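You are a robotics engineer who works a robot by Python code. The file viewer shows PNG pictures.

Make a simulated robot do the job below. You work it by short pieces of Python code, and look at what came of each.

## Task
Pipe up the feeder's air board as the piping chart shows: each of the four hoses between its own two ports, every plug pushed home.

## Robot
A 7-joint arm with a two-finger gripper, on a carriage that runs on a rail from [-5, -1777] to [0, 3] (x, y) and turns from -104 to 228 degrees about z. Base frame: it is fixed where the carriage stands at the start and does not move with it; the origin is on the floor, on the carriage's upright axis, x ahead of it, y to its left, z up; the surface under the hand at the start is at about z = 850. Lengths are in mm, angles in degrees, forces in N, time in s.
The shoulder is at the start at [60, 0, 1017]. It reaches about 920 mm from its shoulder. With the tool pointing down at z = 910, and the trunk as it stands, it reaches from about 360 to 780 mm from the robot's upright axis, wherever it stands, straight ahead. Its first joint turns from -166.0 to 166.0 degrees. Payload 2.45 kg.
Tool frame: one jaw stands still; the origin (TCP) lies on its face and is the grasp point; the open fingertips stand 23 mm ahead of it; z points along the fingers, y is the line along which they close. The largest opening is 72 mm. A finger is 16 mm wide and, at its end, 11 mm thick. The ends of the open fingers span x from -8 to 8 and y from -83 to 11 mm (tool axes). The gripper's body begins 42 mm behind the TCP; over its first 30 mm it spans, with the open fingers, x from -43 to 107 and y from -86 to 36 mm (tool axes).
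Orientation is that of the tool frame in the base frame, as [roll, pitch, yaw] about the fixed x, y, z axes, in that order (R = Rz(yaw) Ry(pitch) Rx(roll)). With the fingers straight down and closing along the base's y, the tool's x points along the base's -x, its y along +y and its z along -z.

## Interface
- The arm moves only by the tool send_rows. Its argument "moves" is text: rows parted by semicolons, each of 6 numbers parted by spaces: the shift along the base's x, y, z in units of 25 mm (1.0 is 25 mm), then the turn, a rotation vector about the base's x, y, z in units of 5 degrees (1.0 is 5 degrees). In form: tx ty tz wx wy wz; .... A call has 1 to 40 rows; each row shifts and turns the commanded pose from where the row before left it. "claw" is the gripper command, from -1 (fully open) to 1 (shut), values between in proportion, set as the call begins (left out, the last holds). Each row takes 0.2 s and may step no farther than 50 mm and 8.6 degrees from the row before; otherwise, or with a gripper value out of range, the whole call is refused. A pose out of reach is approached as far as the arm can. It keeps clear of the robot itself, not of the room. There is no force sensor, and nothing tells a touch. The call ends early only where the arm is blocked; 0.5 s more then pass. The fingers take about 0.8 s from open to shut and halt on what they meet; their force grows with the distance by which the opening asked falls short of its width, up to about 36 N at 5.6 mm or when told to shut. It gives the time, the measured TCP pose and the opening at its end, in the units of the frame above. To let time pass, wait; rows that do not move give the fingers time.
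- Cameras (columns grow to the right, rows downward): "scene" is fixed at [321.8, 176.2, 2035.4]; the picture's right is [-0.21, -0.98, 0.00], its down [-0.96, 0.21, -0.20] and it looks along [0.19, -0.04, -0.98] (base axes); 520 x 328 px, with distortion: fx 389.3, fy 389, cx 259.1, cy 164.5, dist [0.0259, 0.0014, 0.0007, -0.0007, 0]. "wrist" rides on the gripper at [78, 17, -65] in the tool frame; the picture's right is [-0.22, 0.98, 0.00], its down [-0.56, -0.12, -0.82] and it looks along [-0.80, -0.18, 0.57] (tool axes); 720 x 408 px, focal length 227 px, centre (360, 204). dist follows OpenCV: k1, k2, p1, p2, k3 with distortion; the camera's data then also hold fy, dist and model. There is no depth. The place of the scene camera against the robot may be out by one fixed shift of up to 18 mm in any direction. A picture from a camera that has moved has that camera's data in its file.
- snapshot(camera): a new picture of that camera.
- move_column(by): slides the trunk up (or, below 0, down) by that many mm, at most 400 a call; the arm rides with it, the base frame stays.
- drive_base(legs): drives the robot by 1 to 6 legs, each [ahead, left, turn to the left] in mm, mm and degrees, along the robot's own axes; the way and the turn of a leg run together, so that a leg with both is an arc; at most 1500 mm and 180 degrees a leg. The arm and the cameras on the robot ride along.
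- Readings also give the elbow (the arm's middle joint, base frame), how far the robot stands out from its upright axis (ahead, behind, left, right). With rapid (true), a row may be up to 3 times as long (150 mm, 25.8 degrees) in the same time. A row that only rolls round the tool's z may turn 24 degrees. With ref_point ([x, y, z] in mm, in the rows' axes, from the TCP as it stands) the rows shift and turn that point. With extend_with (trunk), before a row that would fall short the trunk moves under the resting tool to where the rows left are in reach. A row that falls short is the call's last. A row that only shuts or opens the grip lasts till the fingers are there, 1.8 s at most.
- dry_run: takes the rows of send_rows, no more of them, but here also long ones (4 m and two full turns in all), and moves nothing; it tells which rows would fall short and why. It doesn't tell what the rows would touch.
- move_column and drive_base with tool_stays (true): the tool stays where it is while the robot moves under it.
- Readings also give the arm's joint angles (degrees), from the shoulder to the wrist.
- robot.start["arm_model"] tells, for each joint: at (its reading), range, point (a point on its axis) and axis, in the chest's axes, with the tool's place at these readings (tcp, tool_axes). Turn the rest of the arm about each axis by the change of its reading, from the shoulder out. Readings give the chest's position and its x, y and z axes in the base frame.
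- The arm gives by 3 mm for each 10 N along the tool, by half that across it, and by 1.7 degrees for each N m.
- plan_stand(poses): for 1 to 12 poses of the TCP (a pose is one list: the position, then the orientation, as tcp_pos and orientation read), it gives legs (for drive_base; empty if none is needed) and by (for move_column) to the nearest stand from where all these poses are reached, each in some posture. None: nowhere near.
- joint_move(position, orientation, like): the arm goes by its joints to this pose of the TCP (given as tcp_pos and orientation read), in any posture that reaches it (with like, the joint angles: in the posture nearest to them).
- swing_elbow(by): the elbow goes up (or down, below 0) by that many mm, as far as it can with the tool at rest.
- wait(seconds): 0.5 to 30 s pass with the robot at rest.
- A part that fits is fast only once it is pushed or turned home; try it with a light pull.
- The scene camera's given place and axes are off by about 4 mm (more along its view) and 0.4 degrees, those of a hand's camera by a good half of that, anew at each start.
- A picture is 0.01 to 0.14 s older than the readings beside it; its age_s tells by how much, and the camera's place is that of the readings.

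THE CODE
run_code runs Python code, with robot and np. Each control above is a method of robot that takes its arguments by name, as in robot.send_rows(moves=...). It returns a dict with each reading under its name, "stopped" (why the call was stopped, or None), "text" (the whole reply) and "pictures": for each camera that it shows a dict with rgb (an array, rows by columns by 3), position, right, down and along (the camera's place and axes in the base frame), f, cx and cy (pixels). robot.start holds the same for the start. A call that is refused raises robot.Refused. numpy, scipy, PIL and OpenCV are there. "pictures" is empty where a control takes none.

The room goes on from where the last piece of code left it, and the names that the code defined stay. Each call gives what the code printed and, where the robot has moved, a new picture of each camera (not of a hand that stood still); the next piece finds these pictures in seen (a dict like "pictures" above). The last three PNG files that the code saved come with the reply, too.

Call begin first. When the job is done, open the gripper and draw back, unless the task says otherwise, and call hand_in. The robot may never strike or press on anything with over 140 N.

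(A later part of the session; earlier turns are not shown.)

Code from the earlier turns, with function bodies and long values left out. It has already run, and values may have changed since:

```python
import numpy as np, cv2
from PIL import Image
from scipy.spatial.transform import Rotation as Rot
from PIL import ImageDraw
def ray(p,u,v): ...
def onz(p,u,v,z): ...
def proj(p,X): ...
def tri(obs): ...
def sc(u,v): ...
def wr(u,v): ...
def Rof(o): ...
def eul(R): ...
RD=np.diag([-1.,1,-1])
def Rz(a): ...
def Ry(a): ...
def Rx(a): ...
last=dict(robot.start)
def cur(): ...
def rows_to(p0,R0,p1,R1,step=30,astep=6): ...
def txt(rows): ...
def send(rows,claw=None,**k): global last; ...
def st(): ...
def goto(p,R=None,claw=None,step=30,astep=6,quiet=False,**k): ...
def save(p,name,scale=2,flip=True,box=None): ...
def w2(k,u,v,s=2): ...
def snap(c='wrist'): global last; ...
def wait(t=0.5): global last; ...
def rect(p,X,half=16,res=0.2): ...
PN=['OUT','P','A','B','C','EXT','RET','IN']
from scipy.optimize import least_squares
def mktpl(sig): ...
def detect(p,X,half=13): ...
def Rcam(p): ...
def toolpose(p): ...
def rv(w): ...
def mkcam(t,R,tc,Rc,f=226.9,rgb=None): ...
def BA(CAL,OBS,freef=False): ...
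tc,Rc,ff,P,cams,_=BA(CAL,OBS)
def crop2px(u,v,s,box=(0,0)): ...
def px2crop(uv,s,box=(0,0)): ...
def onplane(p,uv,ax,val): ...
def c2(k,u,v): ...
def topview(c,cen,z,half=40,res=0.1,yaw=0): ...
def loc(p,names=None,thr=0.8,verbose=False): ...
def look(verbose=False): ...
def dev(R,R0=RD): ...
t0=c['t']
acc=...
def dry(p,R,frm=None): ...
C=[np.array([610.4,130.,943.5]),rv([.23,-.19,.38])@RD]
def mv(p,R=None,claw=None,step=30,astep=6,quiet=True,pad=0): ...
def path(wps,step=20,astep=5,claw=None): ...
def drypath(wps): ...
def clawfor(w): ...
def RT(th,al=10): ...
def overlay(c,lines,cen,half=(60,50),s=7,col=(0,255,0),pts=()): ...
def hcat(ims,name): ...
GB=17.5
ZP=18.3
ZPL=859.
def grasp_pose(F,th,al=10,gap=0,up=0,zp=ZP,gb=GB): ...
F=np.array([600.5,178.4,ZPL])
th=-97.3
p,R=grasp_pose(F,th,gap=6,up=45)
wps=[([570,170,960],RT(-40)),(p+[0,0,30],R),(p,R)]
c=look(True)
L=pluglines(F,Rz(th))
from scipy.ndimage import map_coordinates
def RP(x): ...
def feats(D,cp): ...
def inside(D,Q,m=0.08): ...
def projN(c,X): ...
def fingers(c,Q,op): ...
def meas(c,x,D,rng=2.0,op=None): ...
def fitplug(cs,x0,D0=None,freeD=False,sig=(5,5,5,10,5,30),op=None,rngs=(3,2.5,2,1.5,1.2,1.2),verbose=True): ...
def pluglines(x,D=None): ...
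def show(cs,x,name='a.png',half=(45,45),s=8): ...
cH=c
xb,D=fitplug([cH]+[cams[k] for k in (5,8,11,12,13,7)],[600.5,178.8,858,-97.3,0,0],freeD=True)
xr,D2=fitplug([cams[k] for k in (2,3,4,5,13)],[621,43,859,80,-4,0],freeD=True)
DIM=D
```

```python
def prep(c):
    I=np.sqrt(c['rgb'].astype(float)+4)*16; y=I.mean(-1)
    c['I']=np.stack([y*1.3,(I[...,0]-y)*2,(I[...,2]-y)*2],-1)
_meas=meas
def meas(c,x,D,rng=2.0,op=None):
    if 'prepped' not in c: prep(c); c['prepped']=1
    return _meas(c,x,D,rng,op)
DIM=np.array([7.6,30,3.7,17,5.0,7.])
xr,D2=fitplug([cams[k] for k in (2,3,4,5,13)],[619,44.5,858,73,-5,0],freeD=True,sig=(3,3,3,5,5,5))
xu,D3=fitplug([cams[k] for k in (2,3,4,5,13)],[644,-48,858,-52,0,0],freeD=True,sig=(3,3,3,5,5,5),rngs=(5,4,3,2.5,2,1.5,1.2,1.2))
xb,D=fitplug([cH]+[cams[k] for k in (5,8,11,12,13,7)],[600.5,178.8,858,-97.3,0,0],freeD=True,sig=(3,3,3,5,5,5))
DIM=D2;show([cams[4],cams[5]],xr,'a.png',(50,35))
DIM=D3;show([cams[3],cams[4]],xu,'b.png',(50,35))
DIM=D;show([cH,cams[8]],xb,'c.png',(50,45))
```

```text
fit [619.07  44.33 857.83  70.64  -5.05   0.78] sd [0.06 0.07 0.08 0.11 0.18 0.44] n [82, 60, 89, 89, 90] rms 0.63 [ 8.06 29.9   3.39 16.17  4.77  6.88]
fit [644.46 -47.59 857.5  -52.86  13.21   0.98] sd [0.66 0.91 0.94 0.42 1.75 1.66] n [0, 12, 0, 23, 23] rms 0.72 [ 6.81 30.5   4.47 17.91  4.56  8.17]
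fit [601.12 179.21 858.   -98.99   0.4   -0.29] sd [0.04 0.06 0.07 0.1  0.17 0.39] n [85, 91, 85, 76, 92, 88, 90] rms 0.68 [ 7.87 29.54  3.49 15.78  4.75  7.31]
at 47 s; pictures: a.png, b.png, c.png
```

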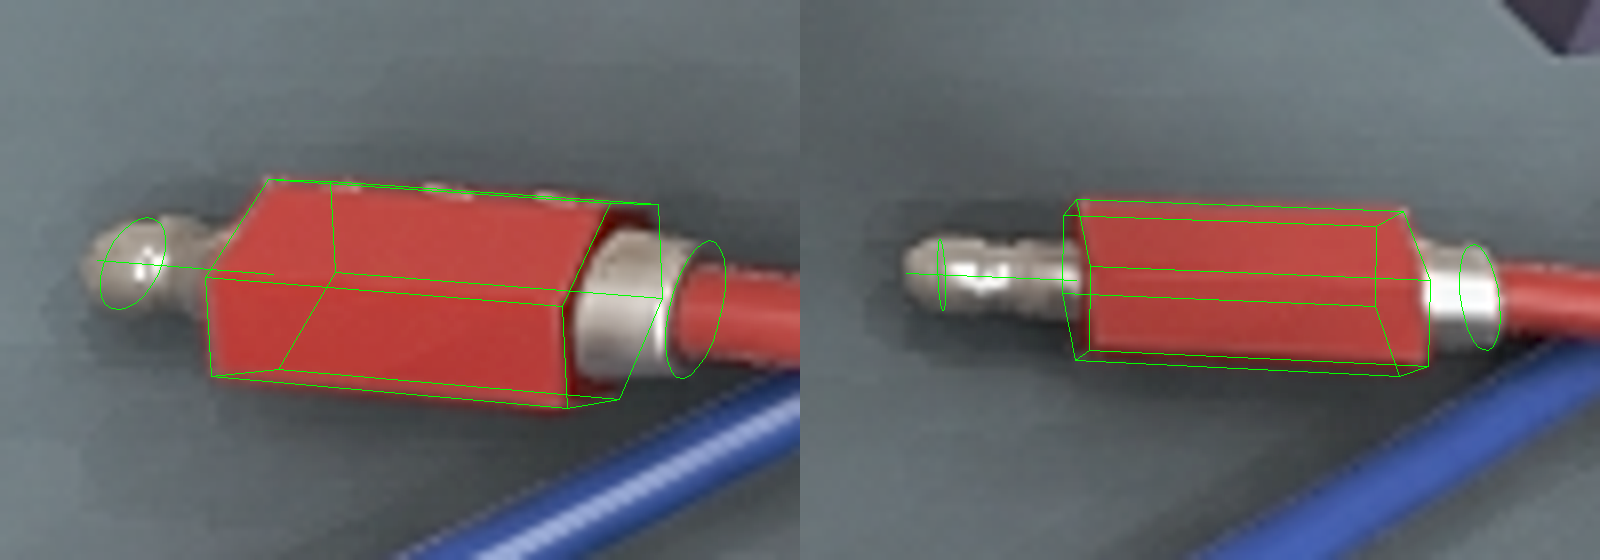

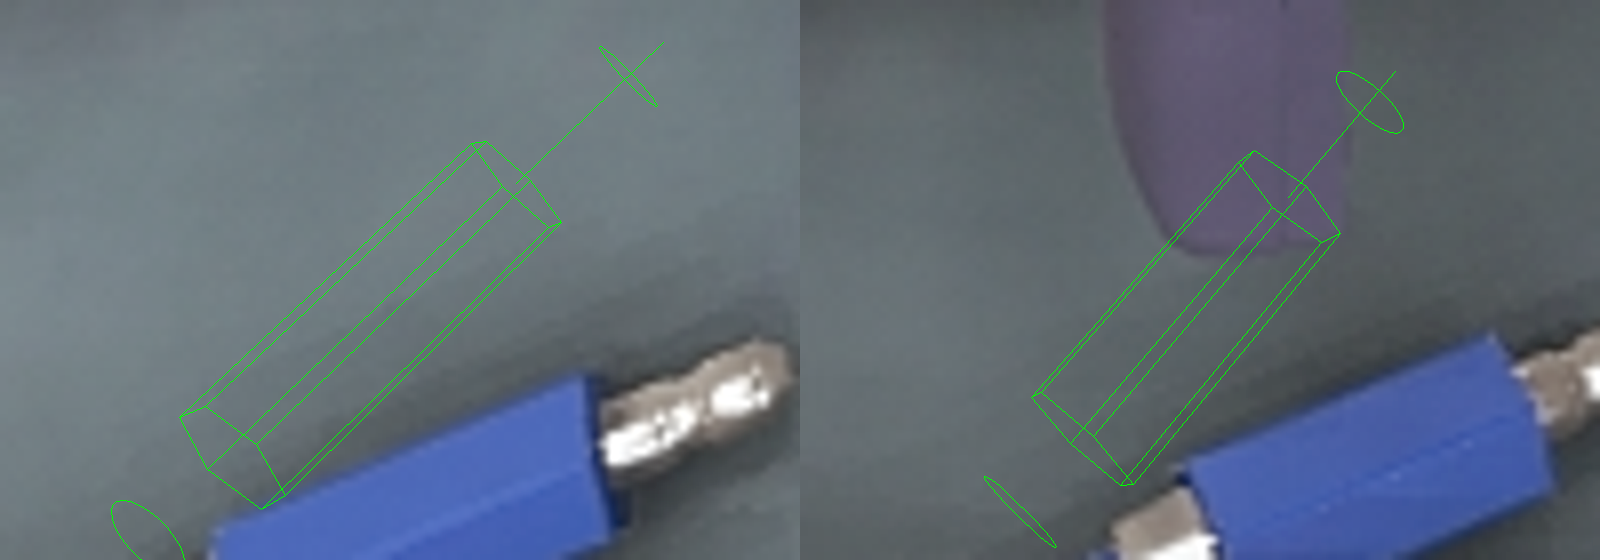

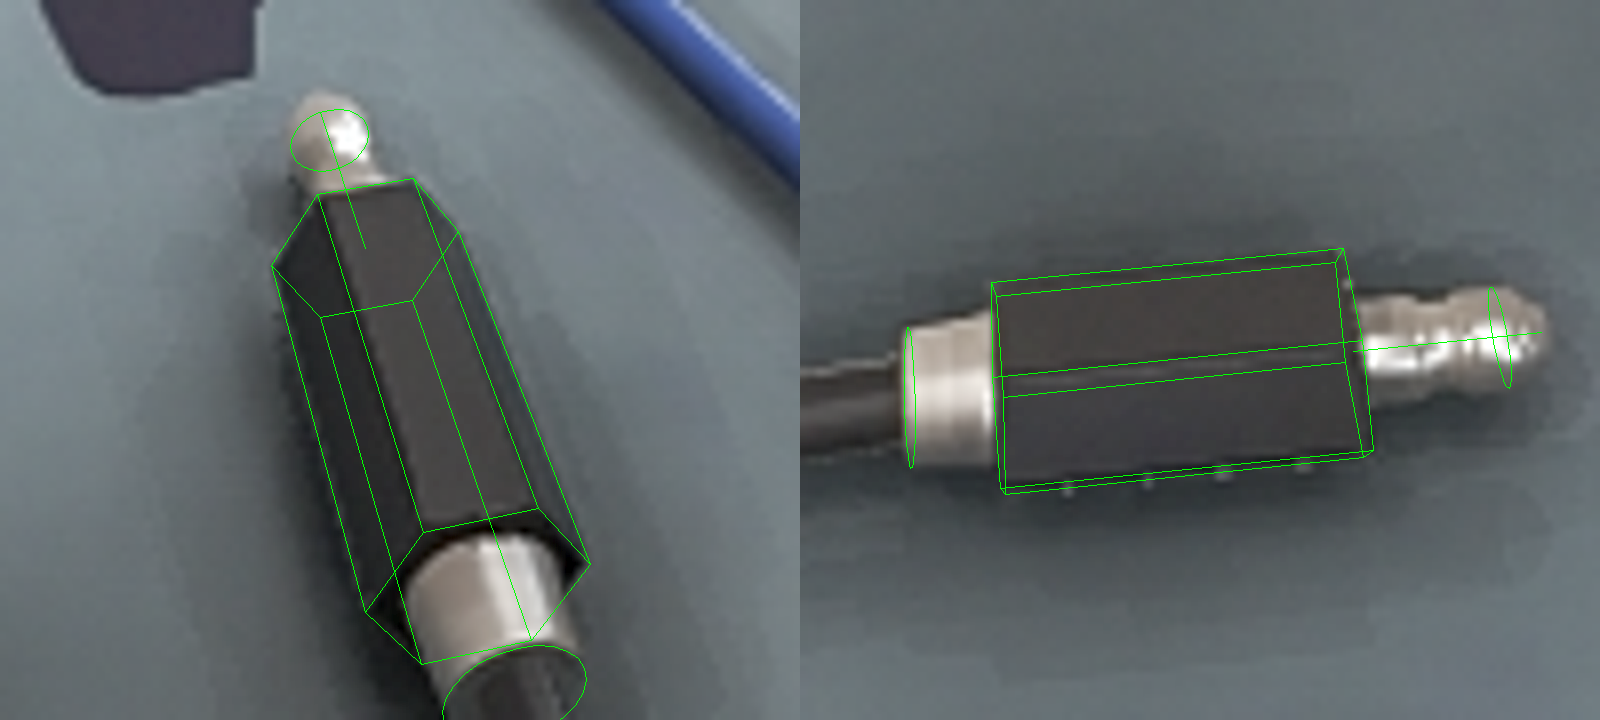

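```python
DIM=np.array([8.0,29.8,3.5,16.2,4.85,7.1]); ZPL=858.
def intool(x,c):
    Rt=c['R'].T@RP(x); Ft=c['R'].T@(x[:3]-c['t']); ax=Rt[:,0]
    G=Ft-ax*(Ft[0]/ax[0])
    print('in tool: front',Ft,'axis',np.round(ax,3).tolist(),'tilt %.1f yaw %.1f'%(np.degrees(np.arctan2(-ax[2],-ax[0])),np.degrees(np.arcsin(ax[1]))),'at x=0:',G)
    return Ft,Rt
x=xb.copy(); th=x[3]
p,R=grasp_pose(x[:3],th,gap=5,up=12); mv(p,R,step=15,pad=1)
c=look(True); print(c['t']-C[0],dev(c['R'],C[1]))
x1,_=fitplug([c],x,sig=(1,1,.3,1,.5,2),op=32); intool(x1,c); c1=c
p,R=grasp_pose(x[:3],th,gap=5,up=1); mv(p,R,step=6,pad=1)
c=look(True); print(c['t']-C[0],dev(c['R'],C[1]))
x2,_=fitplug([c],x,sig=(1,1,.3,1,.5,2),op=32); intool(x2,c)
hcat([overlay(k,pluglines(xx),xx[:3]-12*RP(xx)[:,0],(55,55),7) for k,xx in((c1,x1),(c,x2))],'a.png')
```

```text
loc ['B'] corr [-0.77 -0.93  0.73] cost 5.6
[-1.25 -1.09  0.41] [ 0.01 -0.01 -0.3 ]
fit [601.87 178.91 857.91 -99.15   0.14   2.87] sd [0.17 0.32 0.25 0.21 0.3  0.57] n [71] rms 0.73 
in tool: front [-14.05 -11.05  33.47] axis [-0.985, 0.003, 0.171] tilt -9.9 yaw 0.1 at x=0: [  0.   -11.09  31.03]
loc ['B', 'C'] corr [-0.27 -0.79  0.6 ] cost 3.7
[-0.66 -0.38  0.64] [ 0.   -0.07 -0.3 ]
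fit [601.2  179.42 857.94 -98.89   0.21   2.61] sd [0.18 0.35 0.23 0.22 0.3  0.66] n [65] rms 0.63 
in tool: front [-16.33 -12.28  22.89] axis [-0.985, 0.007, 0.17] tilt -9.8 yaw 0.4 at x=0: [  0.   -12.4   20.07]
at 49 s; pictures: scene, wrist, a.png
```

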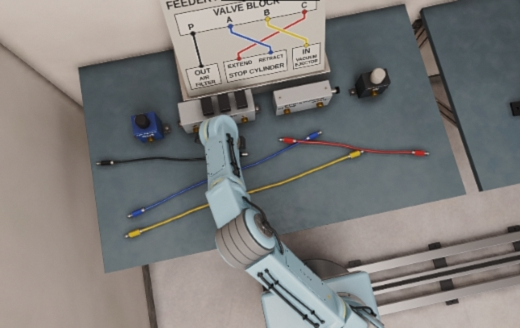

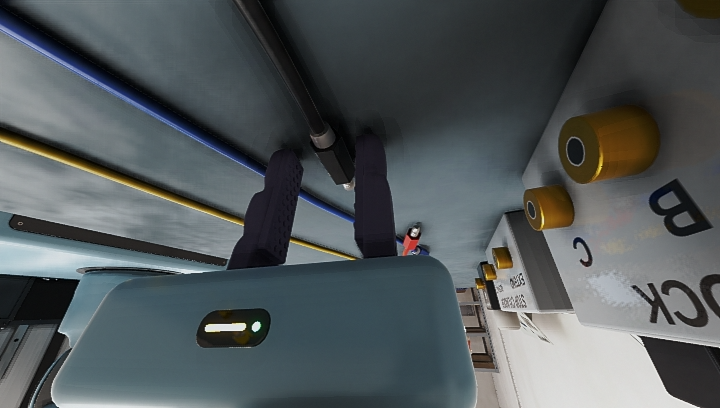

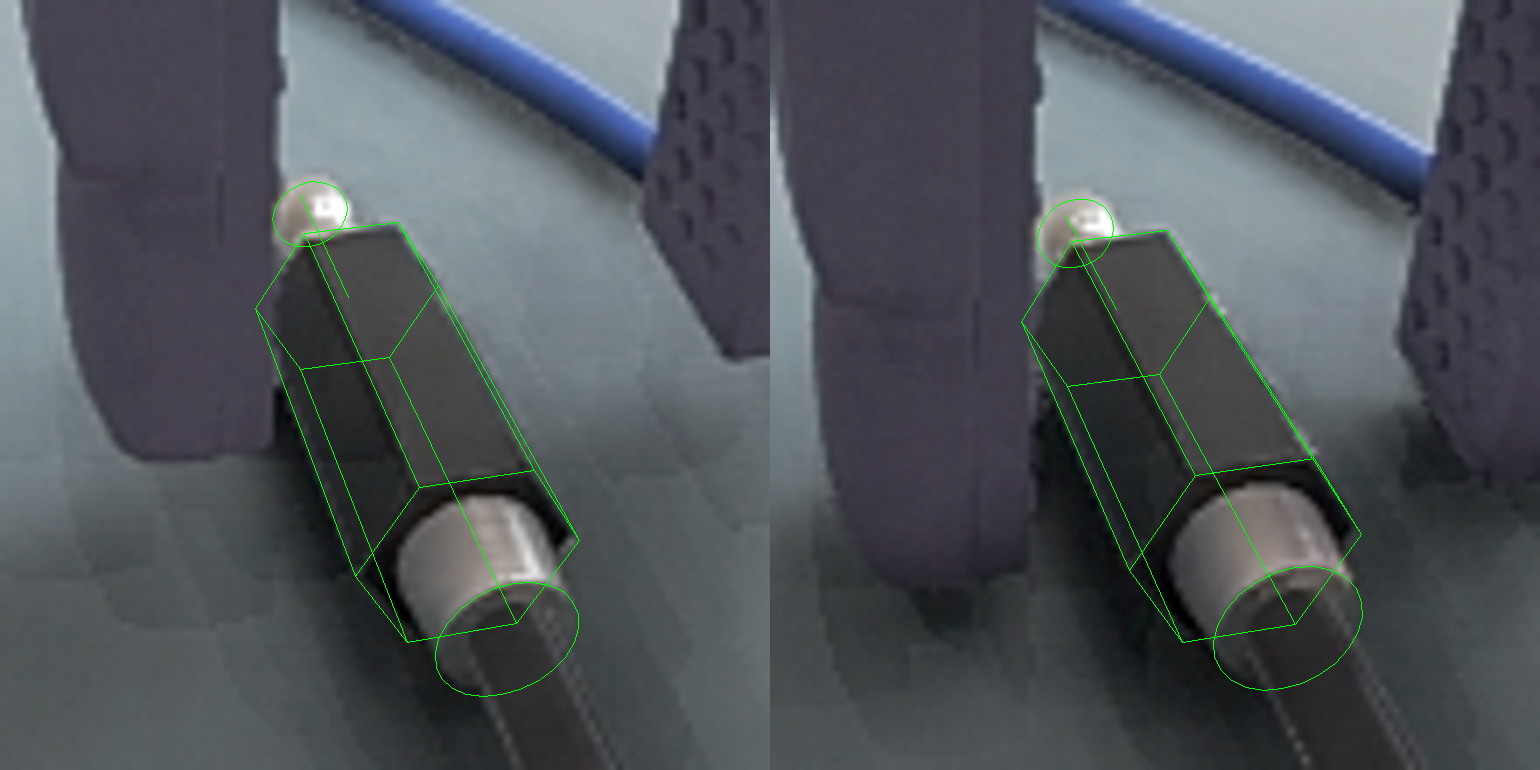

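```python
mv(C[0]+C[1]@np.array([0,-3.8,0])+[0,0,-1.8],pad=1)
c=look(True); x3,_=fitplug([c],x,sig=(1,1,.3,1,.5,2),op=32); intool(x3,c); c1=c
send([np.zeros(6)]*3,claw=clawfor(19)); send([np.zeros(6)]*4,claw=1); st()
c=look(True); print(c['t']-C[0],dev(c['R'],C[1]))
x4,_=fitplug([c],x3,sig=(1,1,.5,2,1,15),op=last['opening']); intool(x4,c)
hcat([overlay(k,pluglines(xx),xx[:3]-12*RP(xx)[:,0],(55,55),7) for k,xx in((c1,x3),(c,x4))],'a.png')
```

```text
loc ['B', 'C'] corr [-0.69 -0.78  0.49] cost 3.7
fit [601.25 179.49 858.   -98.91   0.15   2.81] sd [0.18 0.37 0.24 0.22 0.34 0.55] n [59] rms 0.64 
in tool: front [-16.61  -8.33  20.65] axis [-0.985, 0.007, 0.171] tilt -9.8 yaw 0.4 at x=0: [ 0.   -8.45 17.77]
t 51.9 p [612.5, 198.0, 874.7] o [-180.0, 10.0, 80.7] open 13.8 q [-40.7, 55.0, -32.4, 81.8, 3.7, 64.5, 87.9]
loc ['B', 'C'] corr [-0.7  -0.77  0.51] cost 3.9
[-0.87 -0.33  0.33] [ 0.   -0.07 -0.31]
fit [602.36 179.81 857.48 -98.97   0.78   2.62] sd [0.26 0.56 0.4  0.39 0.77 0.88] n [42] rms 0.63 
in tool: front [-16.05  -7.18  21.17] axis [-0.987, 0.006, 0.16] tilt -9.2 yaw 0.3 at x=0: [ 0.   -7.27 18.57]
at 52 s; pictures: scene, wrist, a.png
```

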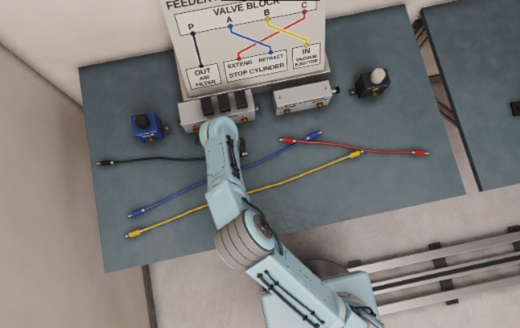

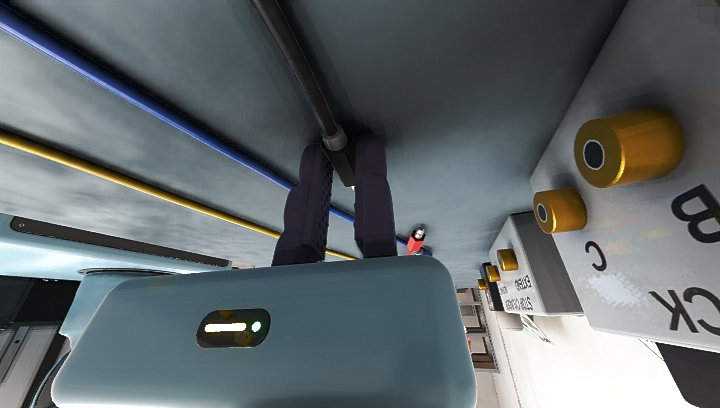

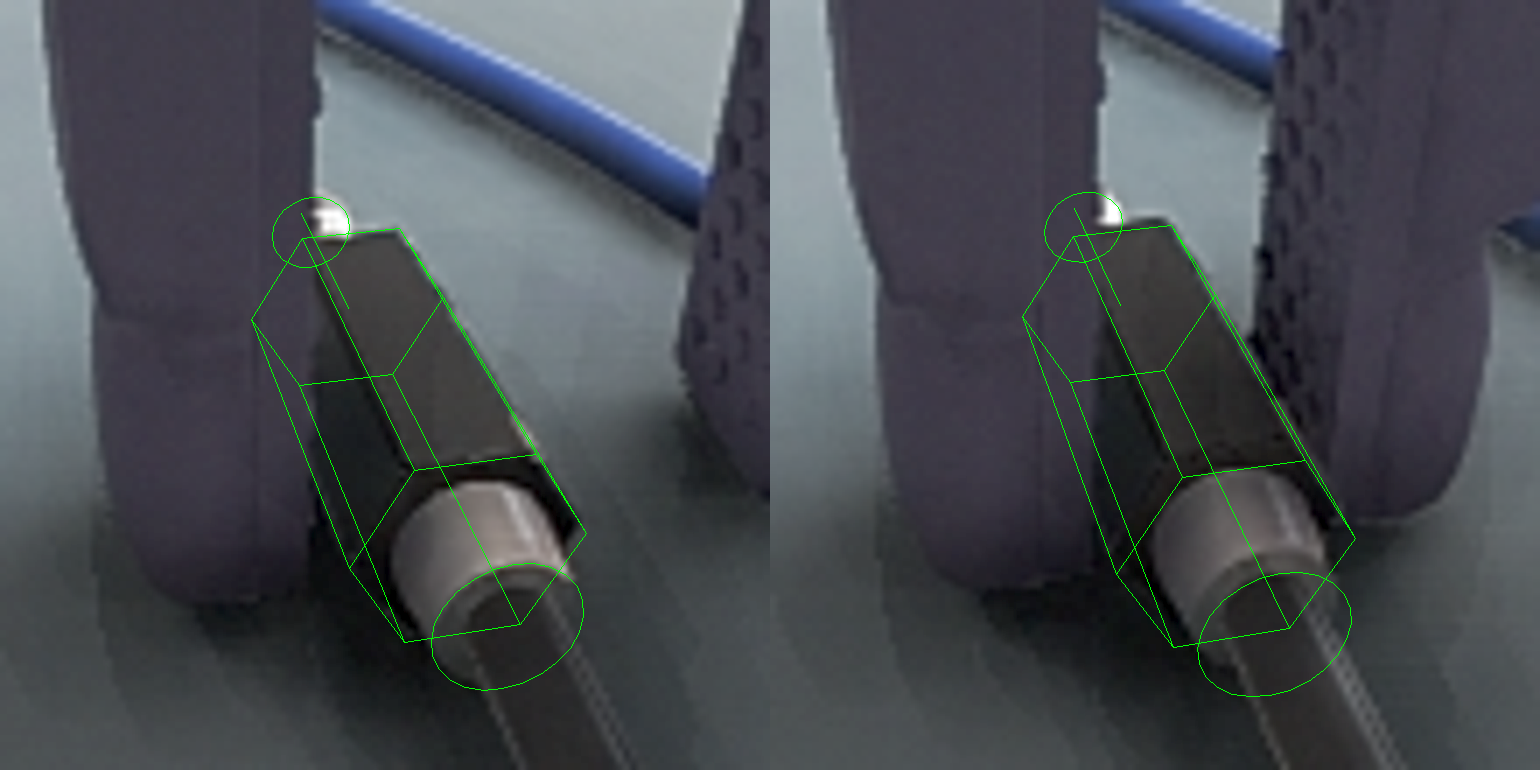

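```python
def toolcam(c): return mkcam(np.zeros(3),np.eye(3),tc,Rc,226.9,c['rgb'])
# 'held' frame: tool turned so that the plug points along +x when the tilt is al
def heldcam(c,al=10): return mkcam(np.zeros(3),RT(0,al),tc,Rc,226.9,c['rgb'])
def toheld(x,c,al=10):
    M=RT(0,al)@c['R'].T; e=Rot.from_matrix(M@RP(x)).as_euler('ZYX',degrees=True)
    return np.r_[M@(x[:3]-c['t']),e[0],-e[1],e[2]]
h0=toheld(x3,c1); print('before closing',h0)
mv(C[0]+[0,0,30],step=10,pad=1); st()
c=look(True); hc=heldcam(c); ims=[]
for roll in (0,15,30,-15):
    h=h0.copy(); h[1]=-7; h[5]=roll; h[2]+=.5
    hh,_=fitplug([hc],h,sig=(.5,.5,1,1,3,8),op=last['opening'])
    ims.append(overlay(hc,pluglines(hh),hh[:3]-14*RP(hh)[:,0],(28,45),8))
hcat(ims,'a.png')
hcat([overlay(hc,[],h0[:3]-[14,0,0],(40,45),11)],'b.png')
```

```text
before closing [ 19.94  -8.33 -17.45   0.4    0.18   2.74]
t 53.0 p [613.1, 198.8, 905.0] o [-180.0, 10.0, 80.7] open 13.8 q [-41.2, 52.5, -33.4, 81.1, 1.4, 68.3, 87.2]
loc ['B', 'C'] corr [-0.62 -0.58  0.64] cost 3.4
fit [ 20.14  -6.74 -17.59   1.39   2.44   2.49] sd [0.41 0.2  0.35 0.34 0.58 0.82] n [43] rms 0.66 
fit [ 20.15  -6.9  -17.54   1.14   2.51   1.63] sd [0.41 0.21 0.34 0.35 0.55 0.88] n [43] rms 0.72 
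fit [ 20.13  -6.88 -17.66   1.06   1.78  49.  ] sd [0.45 0.28 0.4  0.47 0.67 1.97] n [29] rms 0.86 
fit [ 20.29  -6.62 -17.5    0.38   0.11   3.38] sd [0.42 0.19 0.33 0.31 0.51 0.75] n [45] rms 0.71
at 53 s; pictures: scene, wrist, a.png, b.png
```

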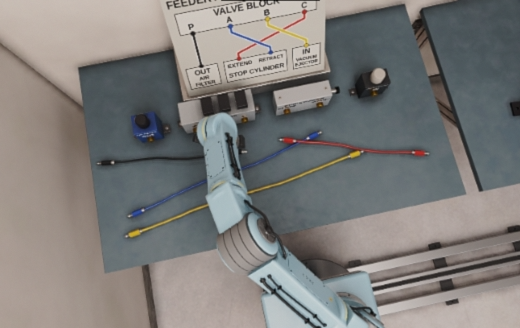

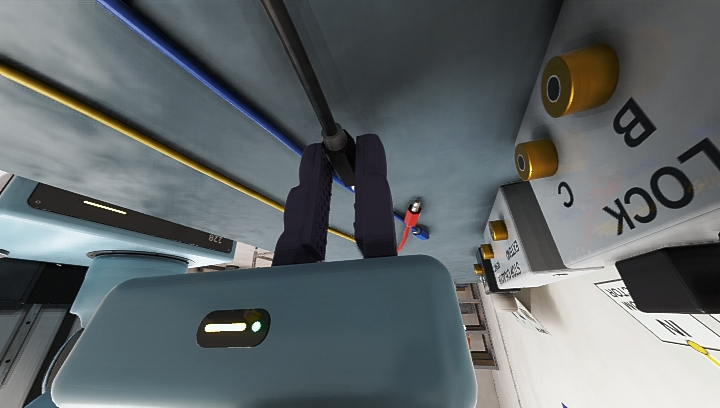

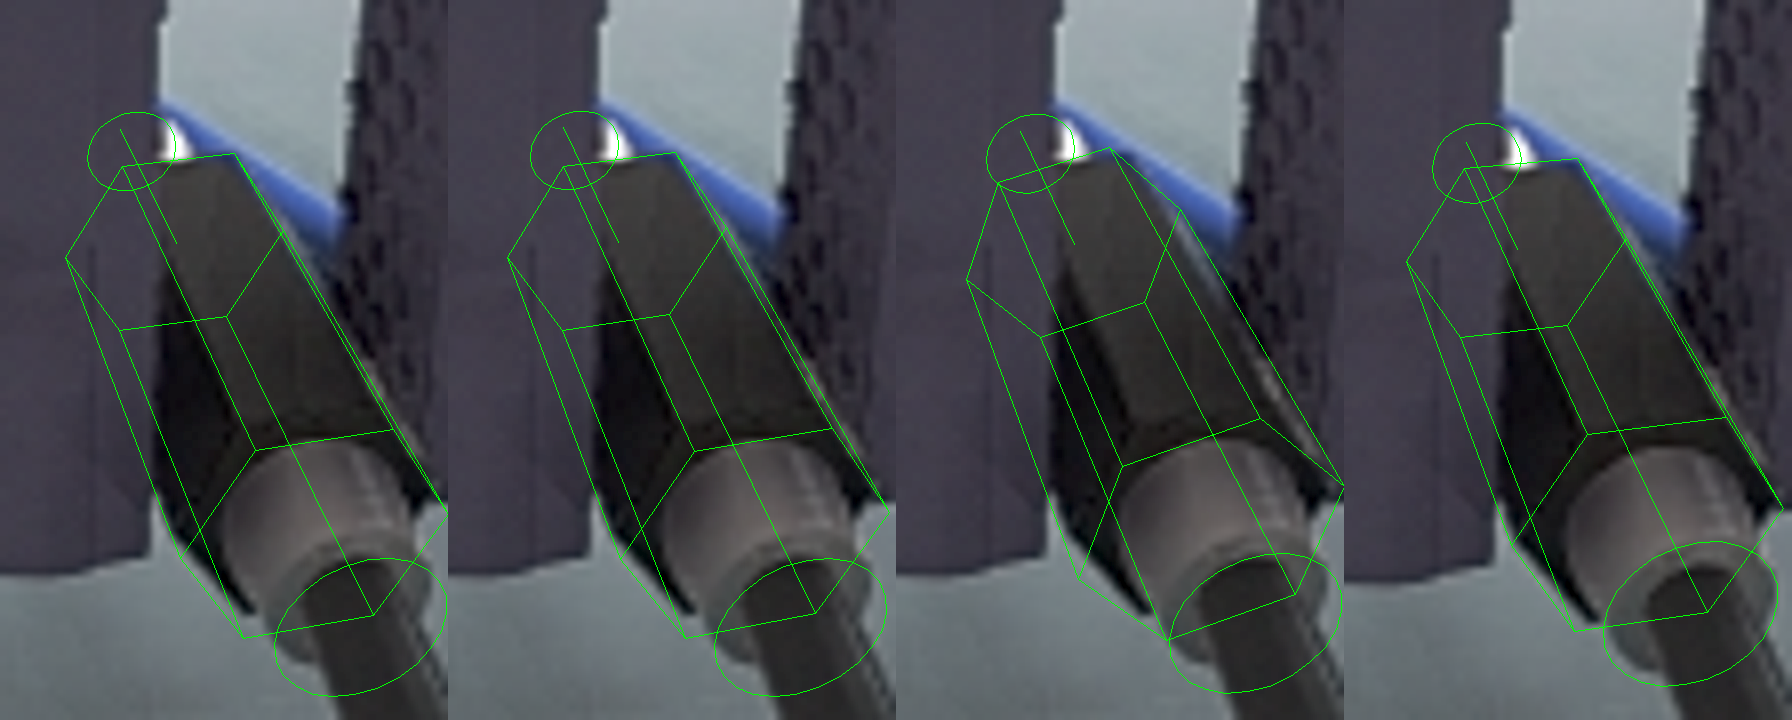

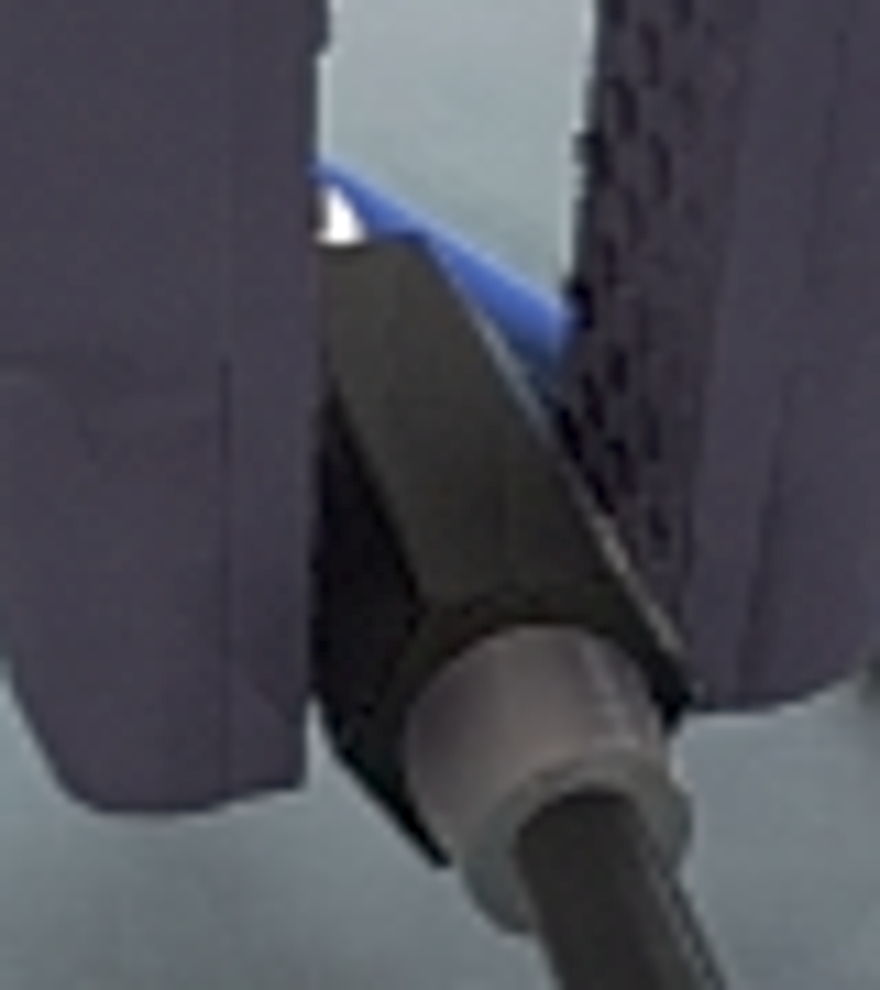

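```python
H=np.array([20.2,-6.9,-17.4,0,0,2.]); href=hc
wps=[([560,165,908],RT(-110)),([430,70,908],RT(-112))]
if drypath(wps): path(wps,15,4)
p=snap('scene'); save(p,'a.png',4,False,(60,60,400,290))
```

```text
dry: every row is in reach
t 56.5 p [428.2, 69.3, 909.7] o [-179.9, 9.9, 67.9] open 13.8 q [-46.3, 32.8, -40.6, 127.0, 11.6, 40.1, 92.5]
at 57 s; pictures: scene, wrist, a.png
```

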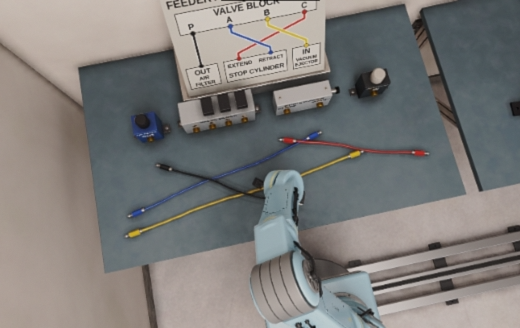

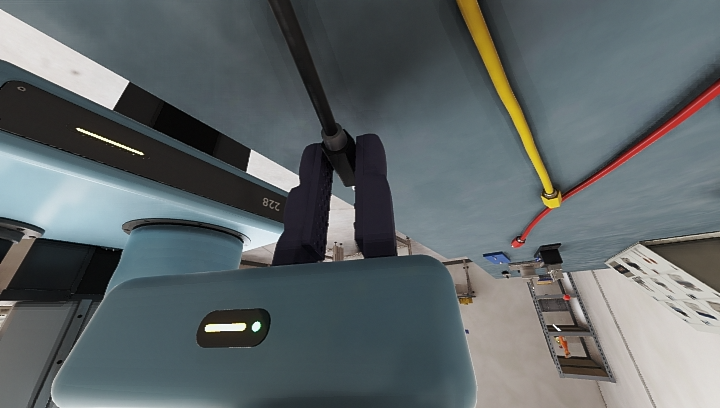

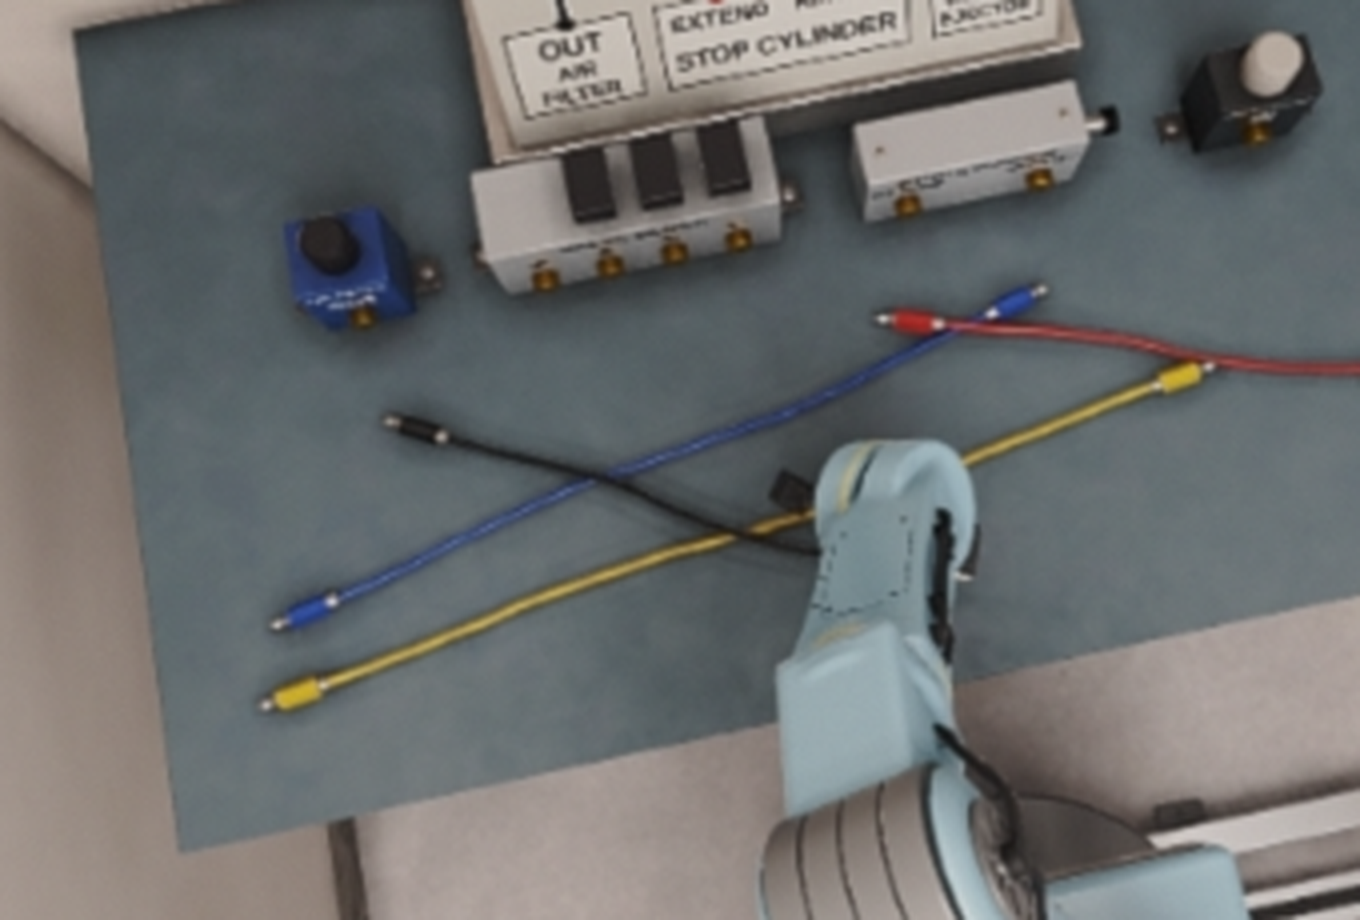

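```python
wps=[([470,95,912],RT(-60)),([530,170,912],RT(-15))]
if drypath(wps): path(wps,15,5)
p=snap('scene'); save(p,'a.png',3,False,(60,60,400,290))
wps=[([580,260,912],RT(0)),([620,307,908],RT(0))]
if drypath(wps): path(wps,15,5)
p=snap('scene'); save(p,'b.png',3,False,(60,60,400,290))
```

```text
dry: every row is in reach
t 60.9 p [530.4, 171.6, 913.2] o [-180.0, 9.8, 165.0] open 13.8 q [-29.0, 33.9, -9.3, 110.8, -9.6, 32.3, 29.5]
dry: every row is in reach
t 63.7 p [619.7, 307.8, 910.0] o [179.9, 9.8, 179.9] open 13.8 q [-32.5, 48.9, -4.0, 78.6, -16.1, 51.3, 18.4]
at 64 s; pictures: scene, wrist, a.png, b.png
```

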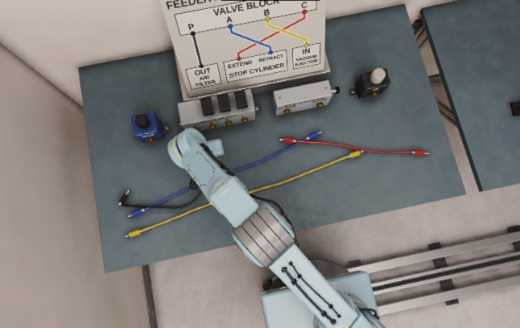

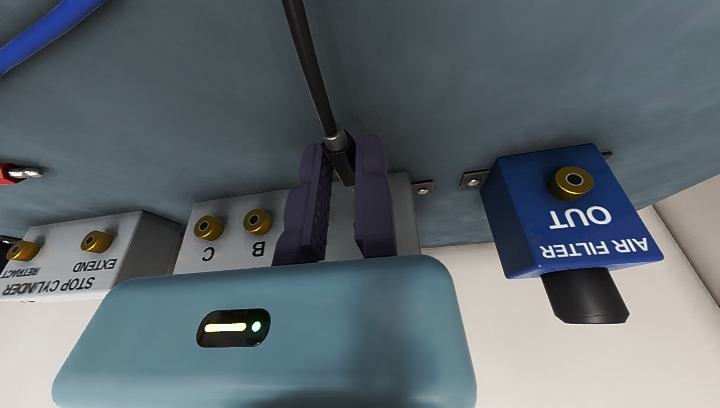

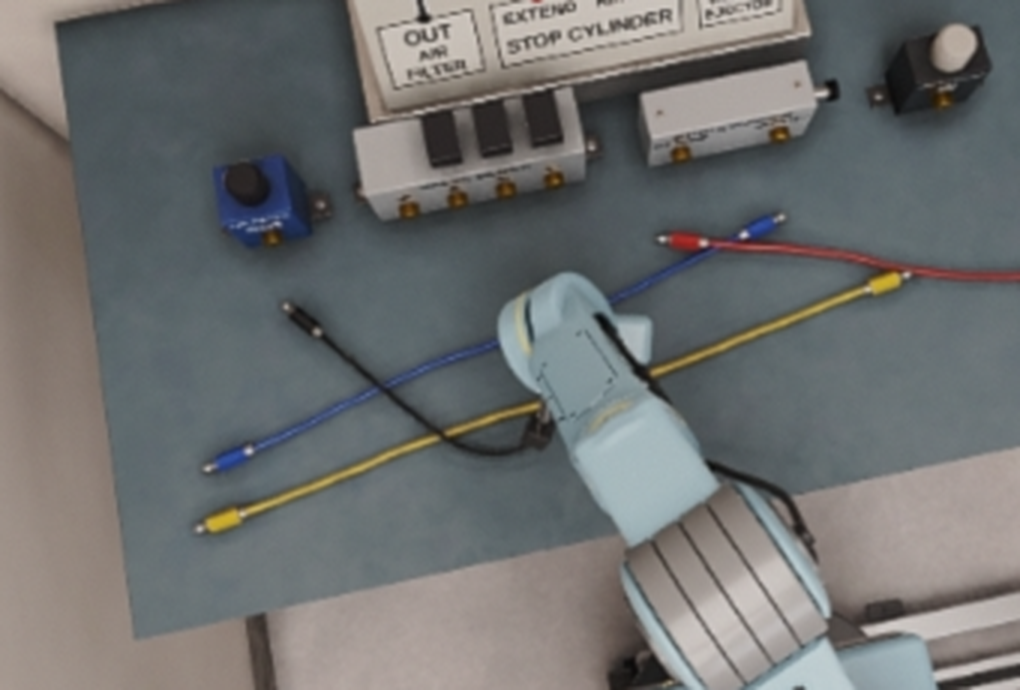

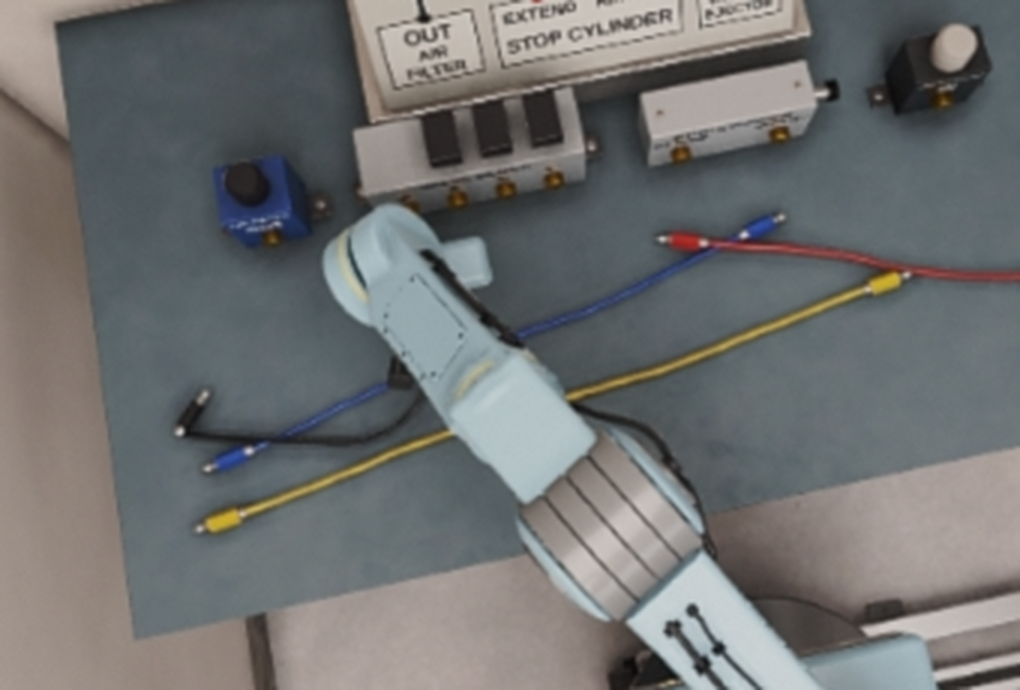

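```python
AL=10; TH0=-0.27
def plugworld(c,H,al=None):
    M=c['R']@RT(0,AL if al is None else al).T; F=c['t']+M@H[:3]; ax=M@RP(H)[:,0]
    return F,ax
def rep(c,n,H):
    F,ax=plugworld(c,H); tip=F+DIM[3]*ax
    print('  tip-port',tip-P[n],'gap of hex %.1f'%(P[n][0]-F[0]),'yaw %.1f pitch %.1f'%(np.degrees(np.arcsin(ax[1])),np.degrees(np.arcsin(ax[2]))),'lag',c['t']-C[0],c['n'])
    return tip-P[n]
def Rins(H): return Rz(TH0-H[3])@Ry(H[4])@RT(0,AL)
def align(n,H,dx=-4,tol=0.5,it=7):
    R=Rins(H); M=R@RT(0,AL).T
    p=P[n]+[dx,0,0]-M@(H[:3]+DIM[3]*RP(H)[:,0])
    mv(p-[8,0,0],R,step=12,pad=1)
    c=look(); e=rep(c,n,H); mv(C[0]+[8,-.7*e[1],-.7*e[2]],step=5,pad=2)
    for i in range(it):
        c=look(); e=rep(c,n,H)
        if max(abs(e[1]),abs(e[2]))<tol: break
        mv(C[0]+[0,-.7*e[1],-.7*e[2]],pad=2)
    return c
def heldview(cs,H,name='a.png',lines=True):
    hcat([overlay(heldcam(k,AL),pluglines(H) if lines else [],H[:3]-[10,0,0],(40,50),8) for k in cs],name)
c=look(True); hh,_=fitplug([heldcam(c)],H,sig=(.5,.5,1,1,3,8),op=last['opening'])
c=align('P',H)
heldview([href,c],H)
```

```text
loc ['OUT', 'B', 'C'] corr [ 0.14 -0.63  0.01] cost 1.6
fit [ 20.13  -6.84 -17.73   0.26   0.24   2.53] sd [0.42 0.2  0.32 0.33 0.48 0.86] n [42] rms 0.61 
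  tip-port [-11.57   1.32   1.93] gap of hex 27.8 yaw -0.0 pitch -0.3 lag [0.48 1.13 2.12] ['OUT', 'B', 'C']
  tip-port [-4.37  0.68 -0.18] gap of hex 20.6 yaw -0.1 pitch -0.2 lag [-0.34  1.43  1.3 ] ['OUT', 'B', 'C']
  tip-port [-4.53  0.8  -0.17] gap of hex 20.7 yaw -0.1 pitch -0.2 lag [-0.5   2.04  1.18] ['OUT', 'B', 'C']
  tip-port [-4.72 -0.27  0.84] gap of hex 20.9 yaw -0.1 pitch -0.2 lag [-0.69  1.54  2.1 ] ['OUT', 'B', 'C']
  tip-port [-3.65 -0.49 -0.31] gap of hex 19.8 yaw -0.1 pitch -0.2 lag [0.39 1.12 1.53] ['OUT', 'B', 'C']
at 68 s; pictures: scene, wrist, a.png
```

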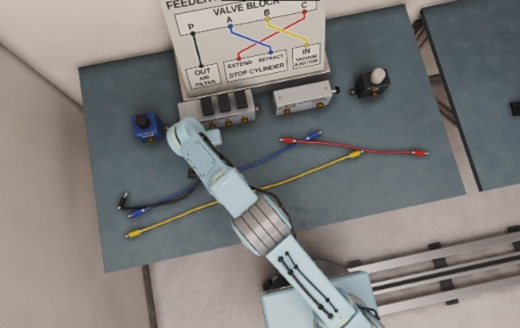

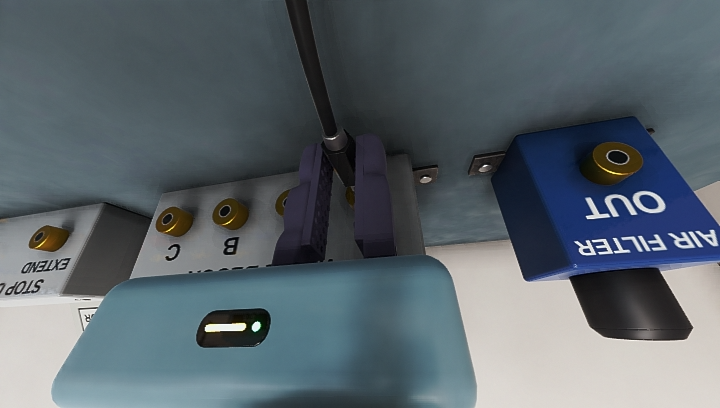

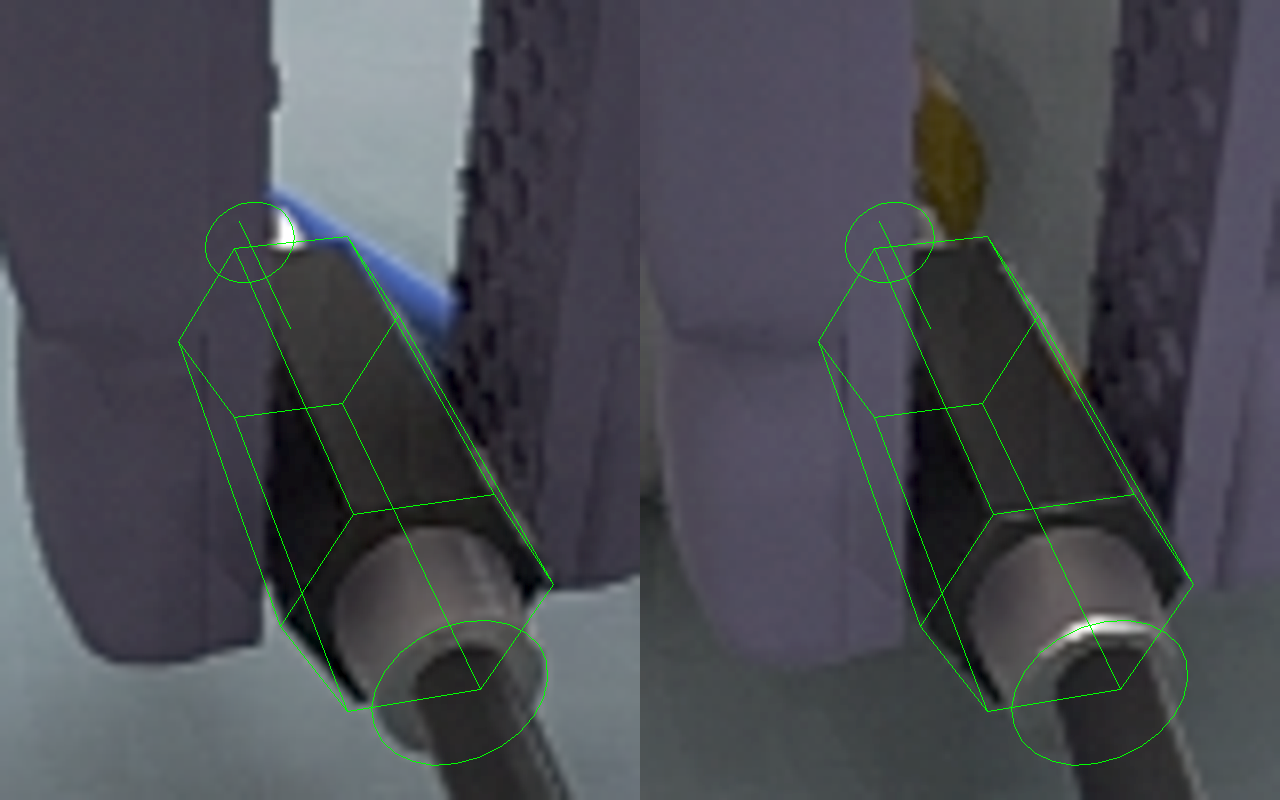

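```python
def push(n,H,steps,maxlag=3):
    out=[]
    for d in steps:
        r=mv(C[0]+[d,0,0],pad=1); c=look(); rep(c,n,H); out.append(c)
        if r['stopped'] or c['t'][0]-C[0][0]<-maxlag: print('resisting'); break
    return out
cs=push('P',H,[3,3,3,3,3,3])
st(); heldview([c,cs[len(cs)//2],cs[-1]],H)
```

```text
tip-port [-1.72 -1.15 -0.64] gap of hex 17.9 yaw -0.1 pitch -0.3 lag [-0.66  0.48  1.24] ['OUT', 'B', 'C']
  tip-port [ 1.29 -0.3  -0.71] gap of hex 14.9 yaw -0.1 pitch -0.2 lag [-0.68  1.32  1.11] ['OUT', 'B', 'C']
  tip-port [3.64 0.36 0.13] gap of hex 12.6 yaw 0.1 pitch -0.1 lag [-1.36  1.87  1.93] ['OUT', 'B', 'C']
  tip-port [5.41 0.31 0.22] gap of hex 10.8 yaw -0.0 pitch -0.4 lag [-2.51  1.87  2.18] ['OUT', 'A', 'B', 'C']
  tip-port [9.37 0.34 0.2 ] gap of hex 6.8 yaw -0.1 pitch -0.4 lag [-1.54  1.94  2.17] ['OUT', 'A', 'B', 'C']
  tip-port [10.83  0.32  0.2 ] gap of hex 5.4 yaw -0.2 pitch -0.6 lag [-3.    1.98  2.29] ['OUT', 'A', 'B', 'C']
resisting
t 70.9 p [666.6, 307.9, 904.8] o [179.9, 9.4, 179.8] open 13.8 q [-29.8, 55.4, -3.6, 65.4, -17.6, 59.5, 13.1]
at 71 s; pictures: scene, wrist, a.png
```

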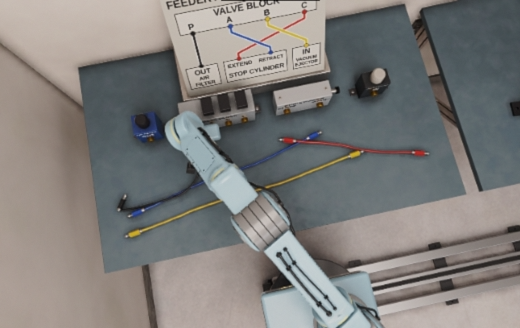

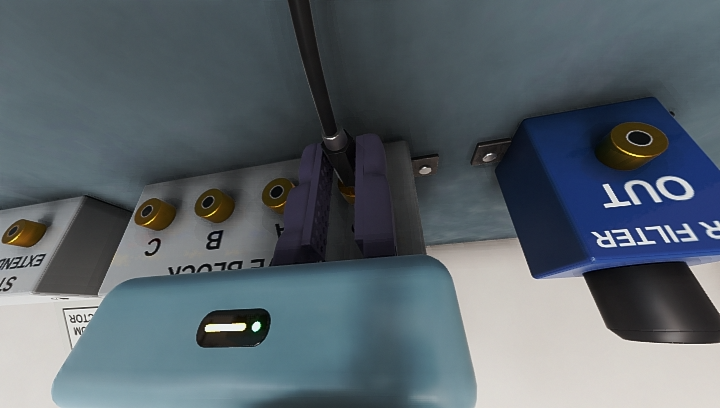

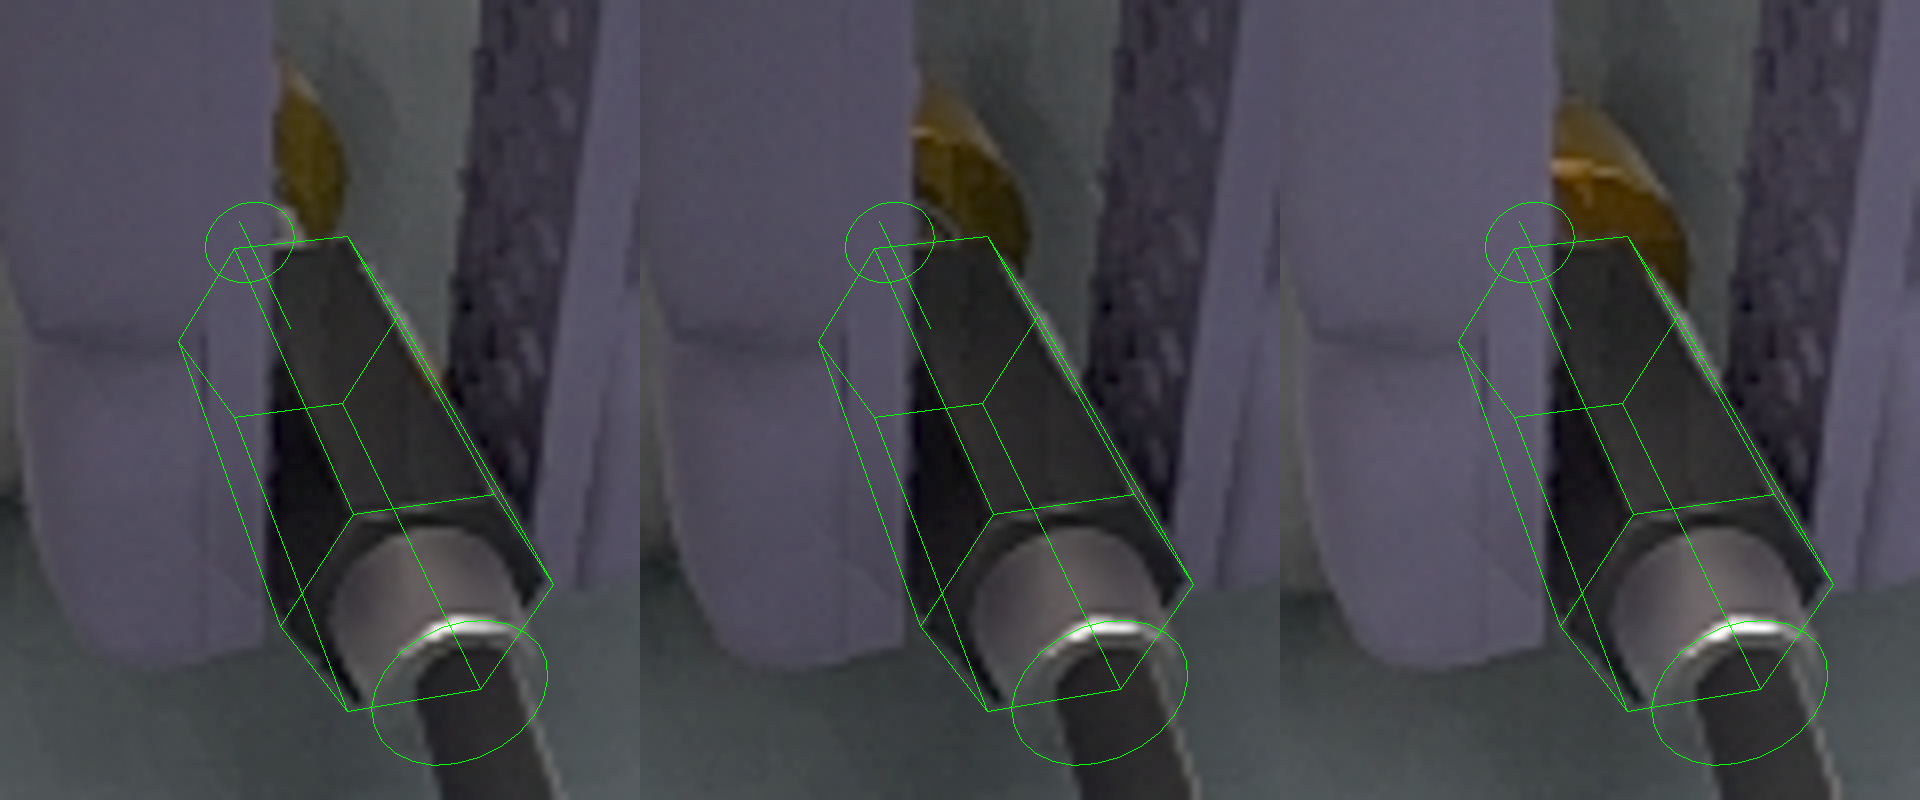

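```python
cs2=push('P',H,[2,2,2,2,2,2],maxlag=6.5)
st(); heldview([cs[-1],cs2[len(cs2)//2],cs2[-1]],H)
```

```text
tip-port [11.56  0.31  0.18] gap of hex 4.6 yaw -0.3 pitch -0.6 lag [-4.26  2.07  2.25] ['OUT', 'A', 'B', 'C']
  tip-port [12.2   0.31  0.17] gap of hex 4.0 yaw -0.4 pitch -0.8 lag [-5.52  2.16  2.4 ] ['OUT', 'A', 'B', 'C']
  tip-port [16.1   0.27  0.14] gap of hex 0.1 yaw -0.3 pitch -0.7 lag [-3.7   2.02  2.28] ['OUT', 'A', 'B', 'C']
  tip-port [16.11  0.28  0.12] gap of hex 0.1 yaw -0.3 pitch -0.8 lag [-5.63  2.08  2.35] ['OUT', 'A', 'B', 'C']
  tip-port [16.13  0.25  0.05] gap of hex 0.1 yaw -0.5 pitch -1.0 lag [-7.55  2.14  2.36] ['OUT', 'A', 'B', 'C']
resisting
t 73.5 p [670.7, 308.3, 905.4] o [-179.9, 9.1, 179.5] open 13.8 q [-29.5, 56.6, -3.7, 62.9, -18.0, 61.7, 12.3]
at 74 s; pictures: scene, wrist, a.png
```

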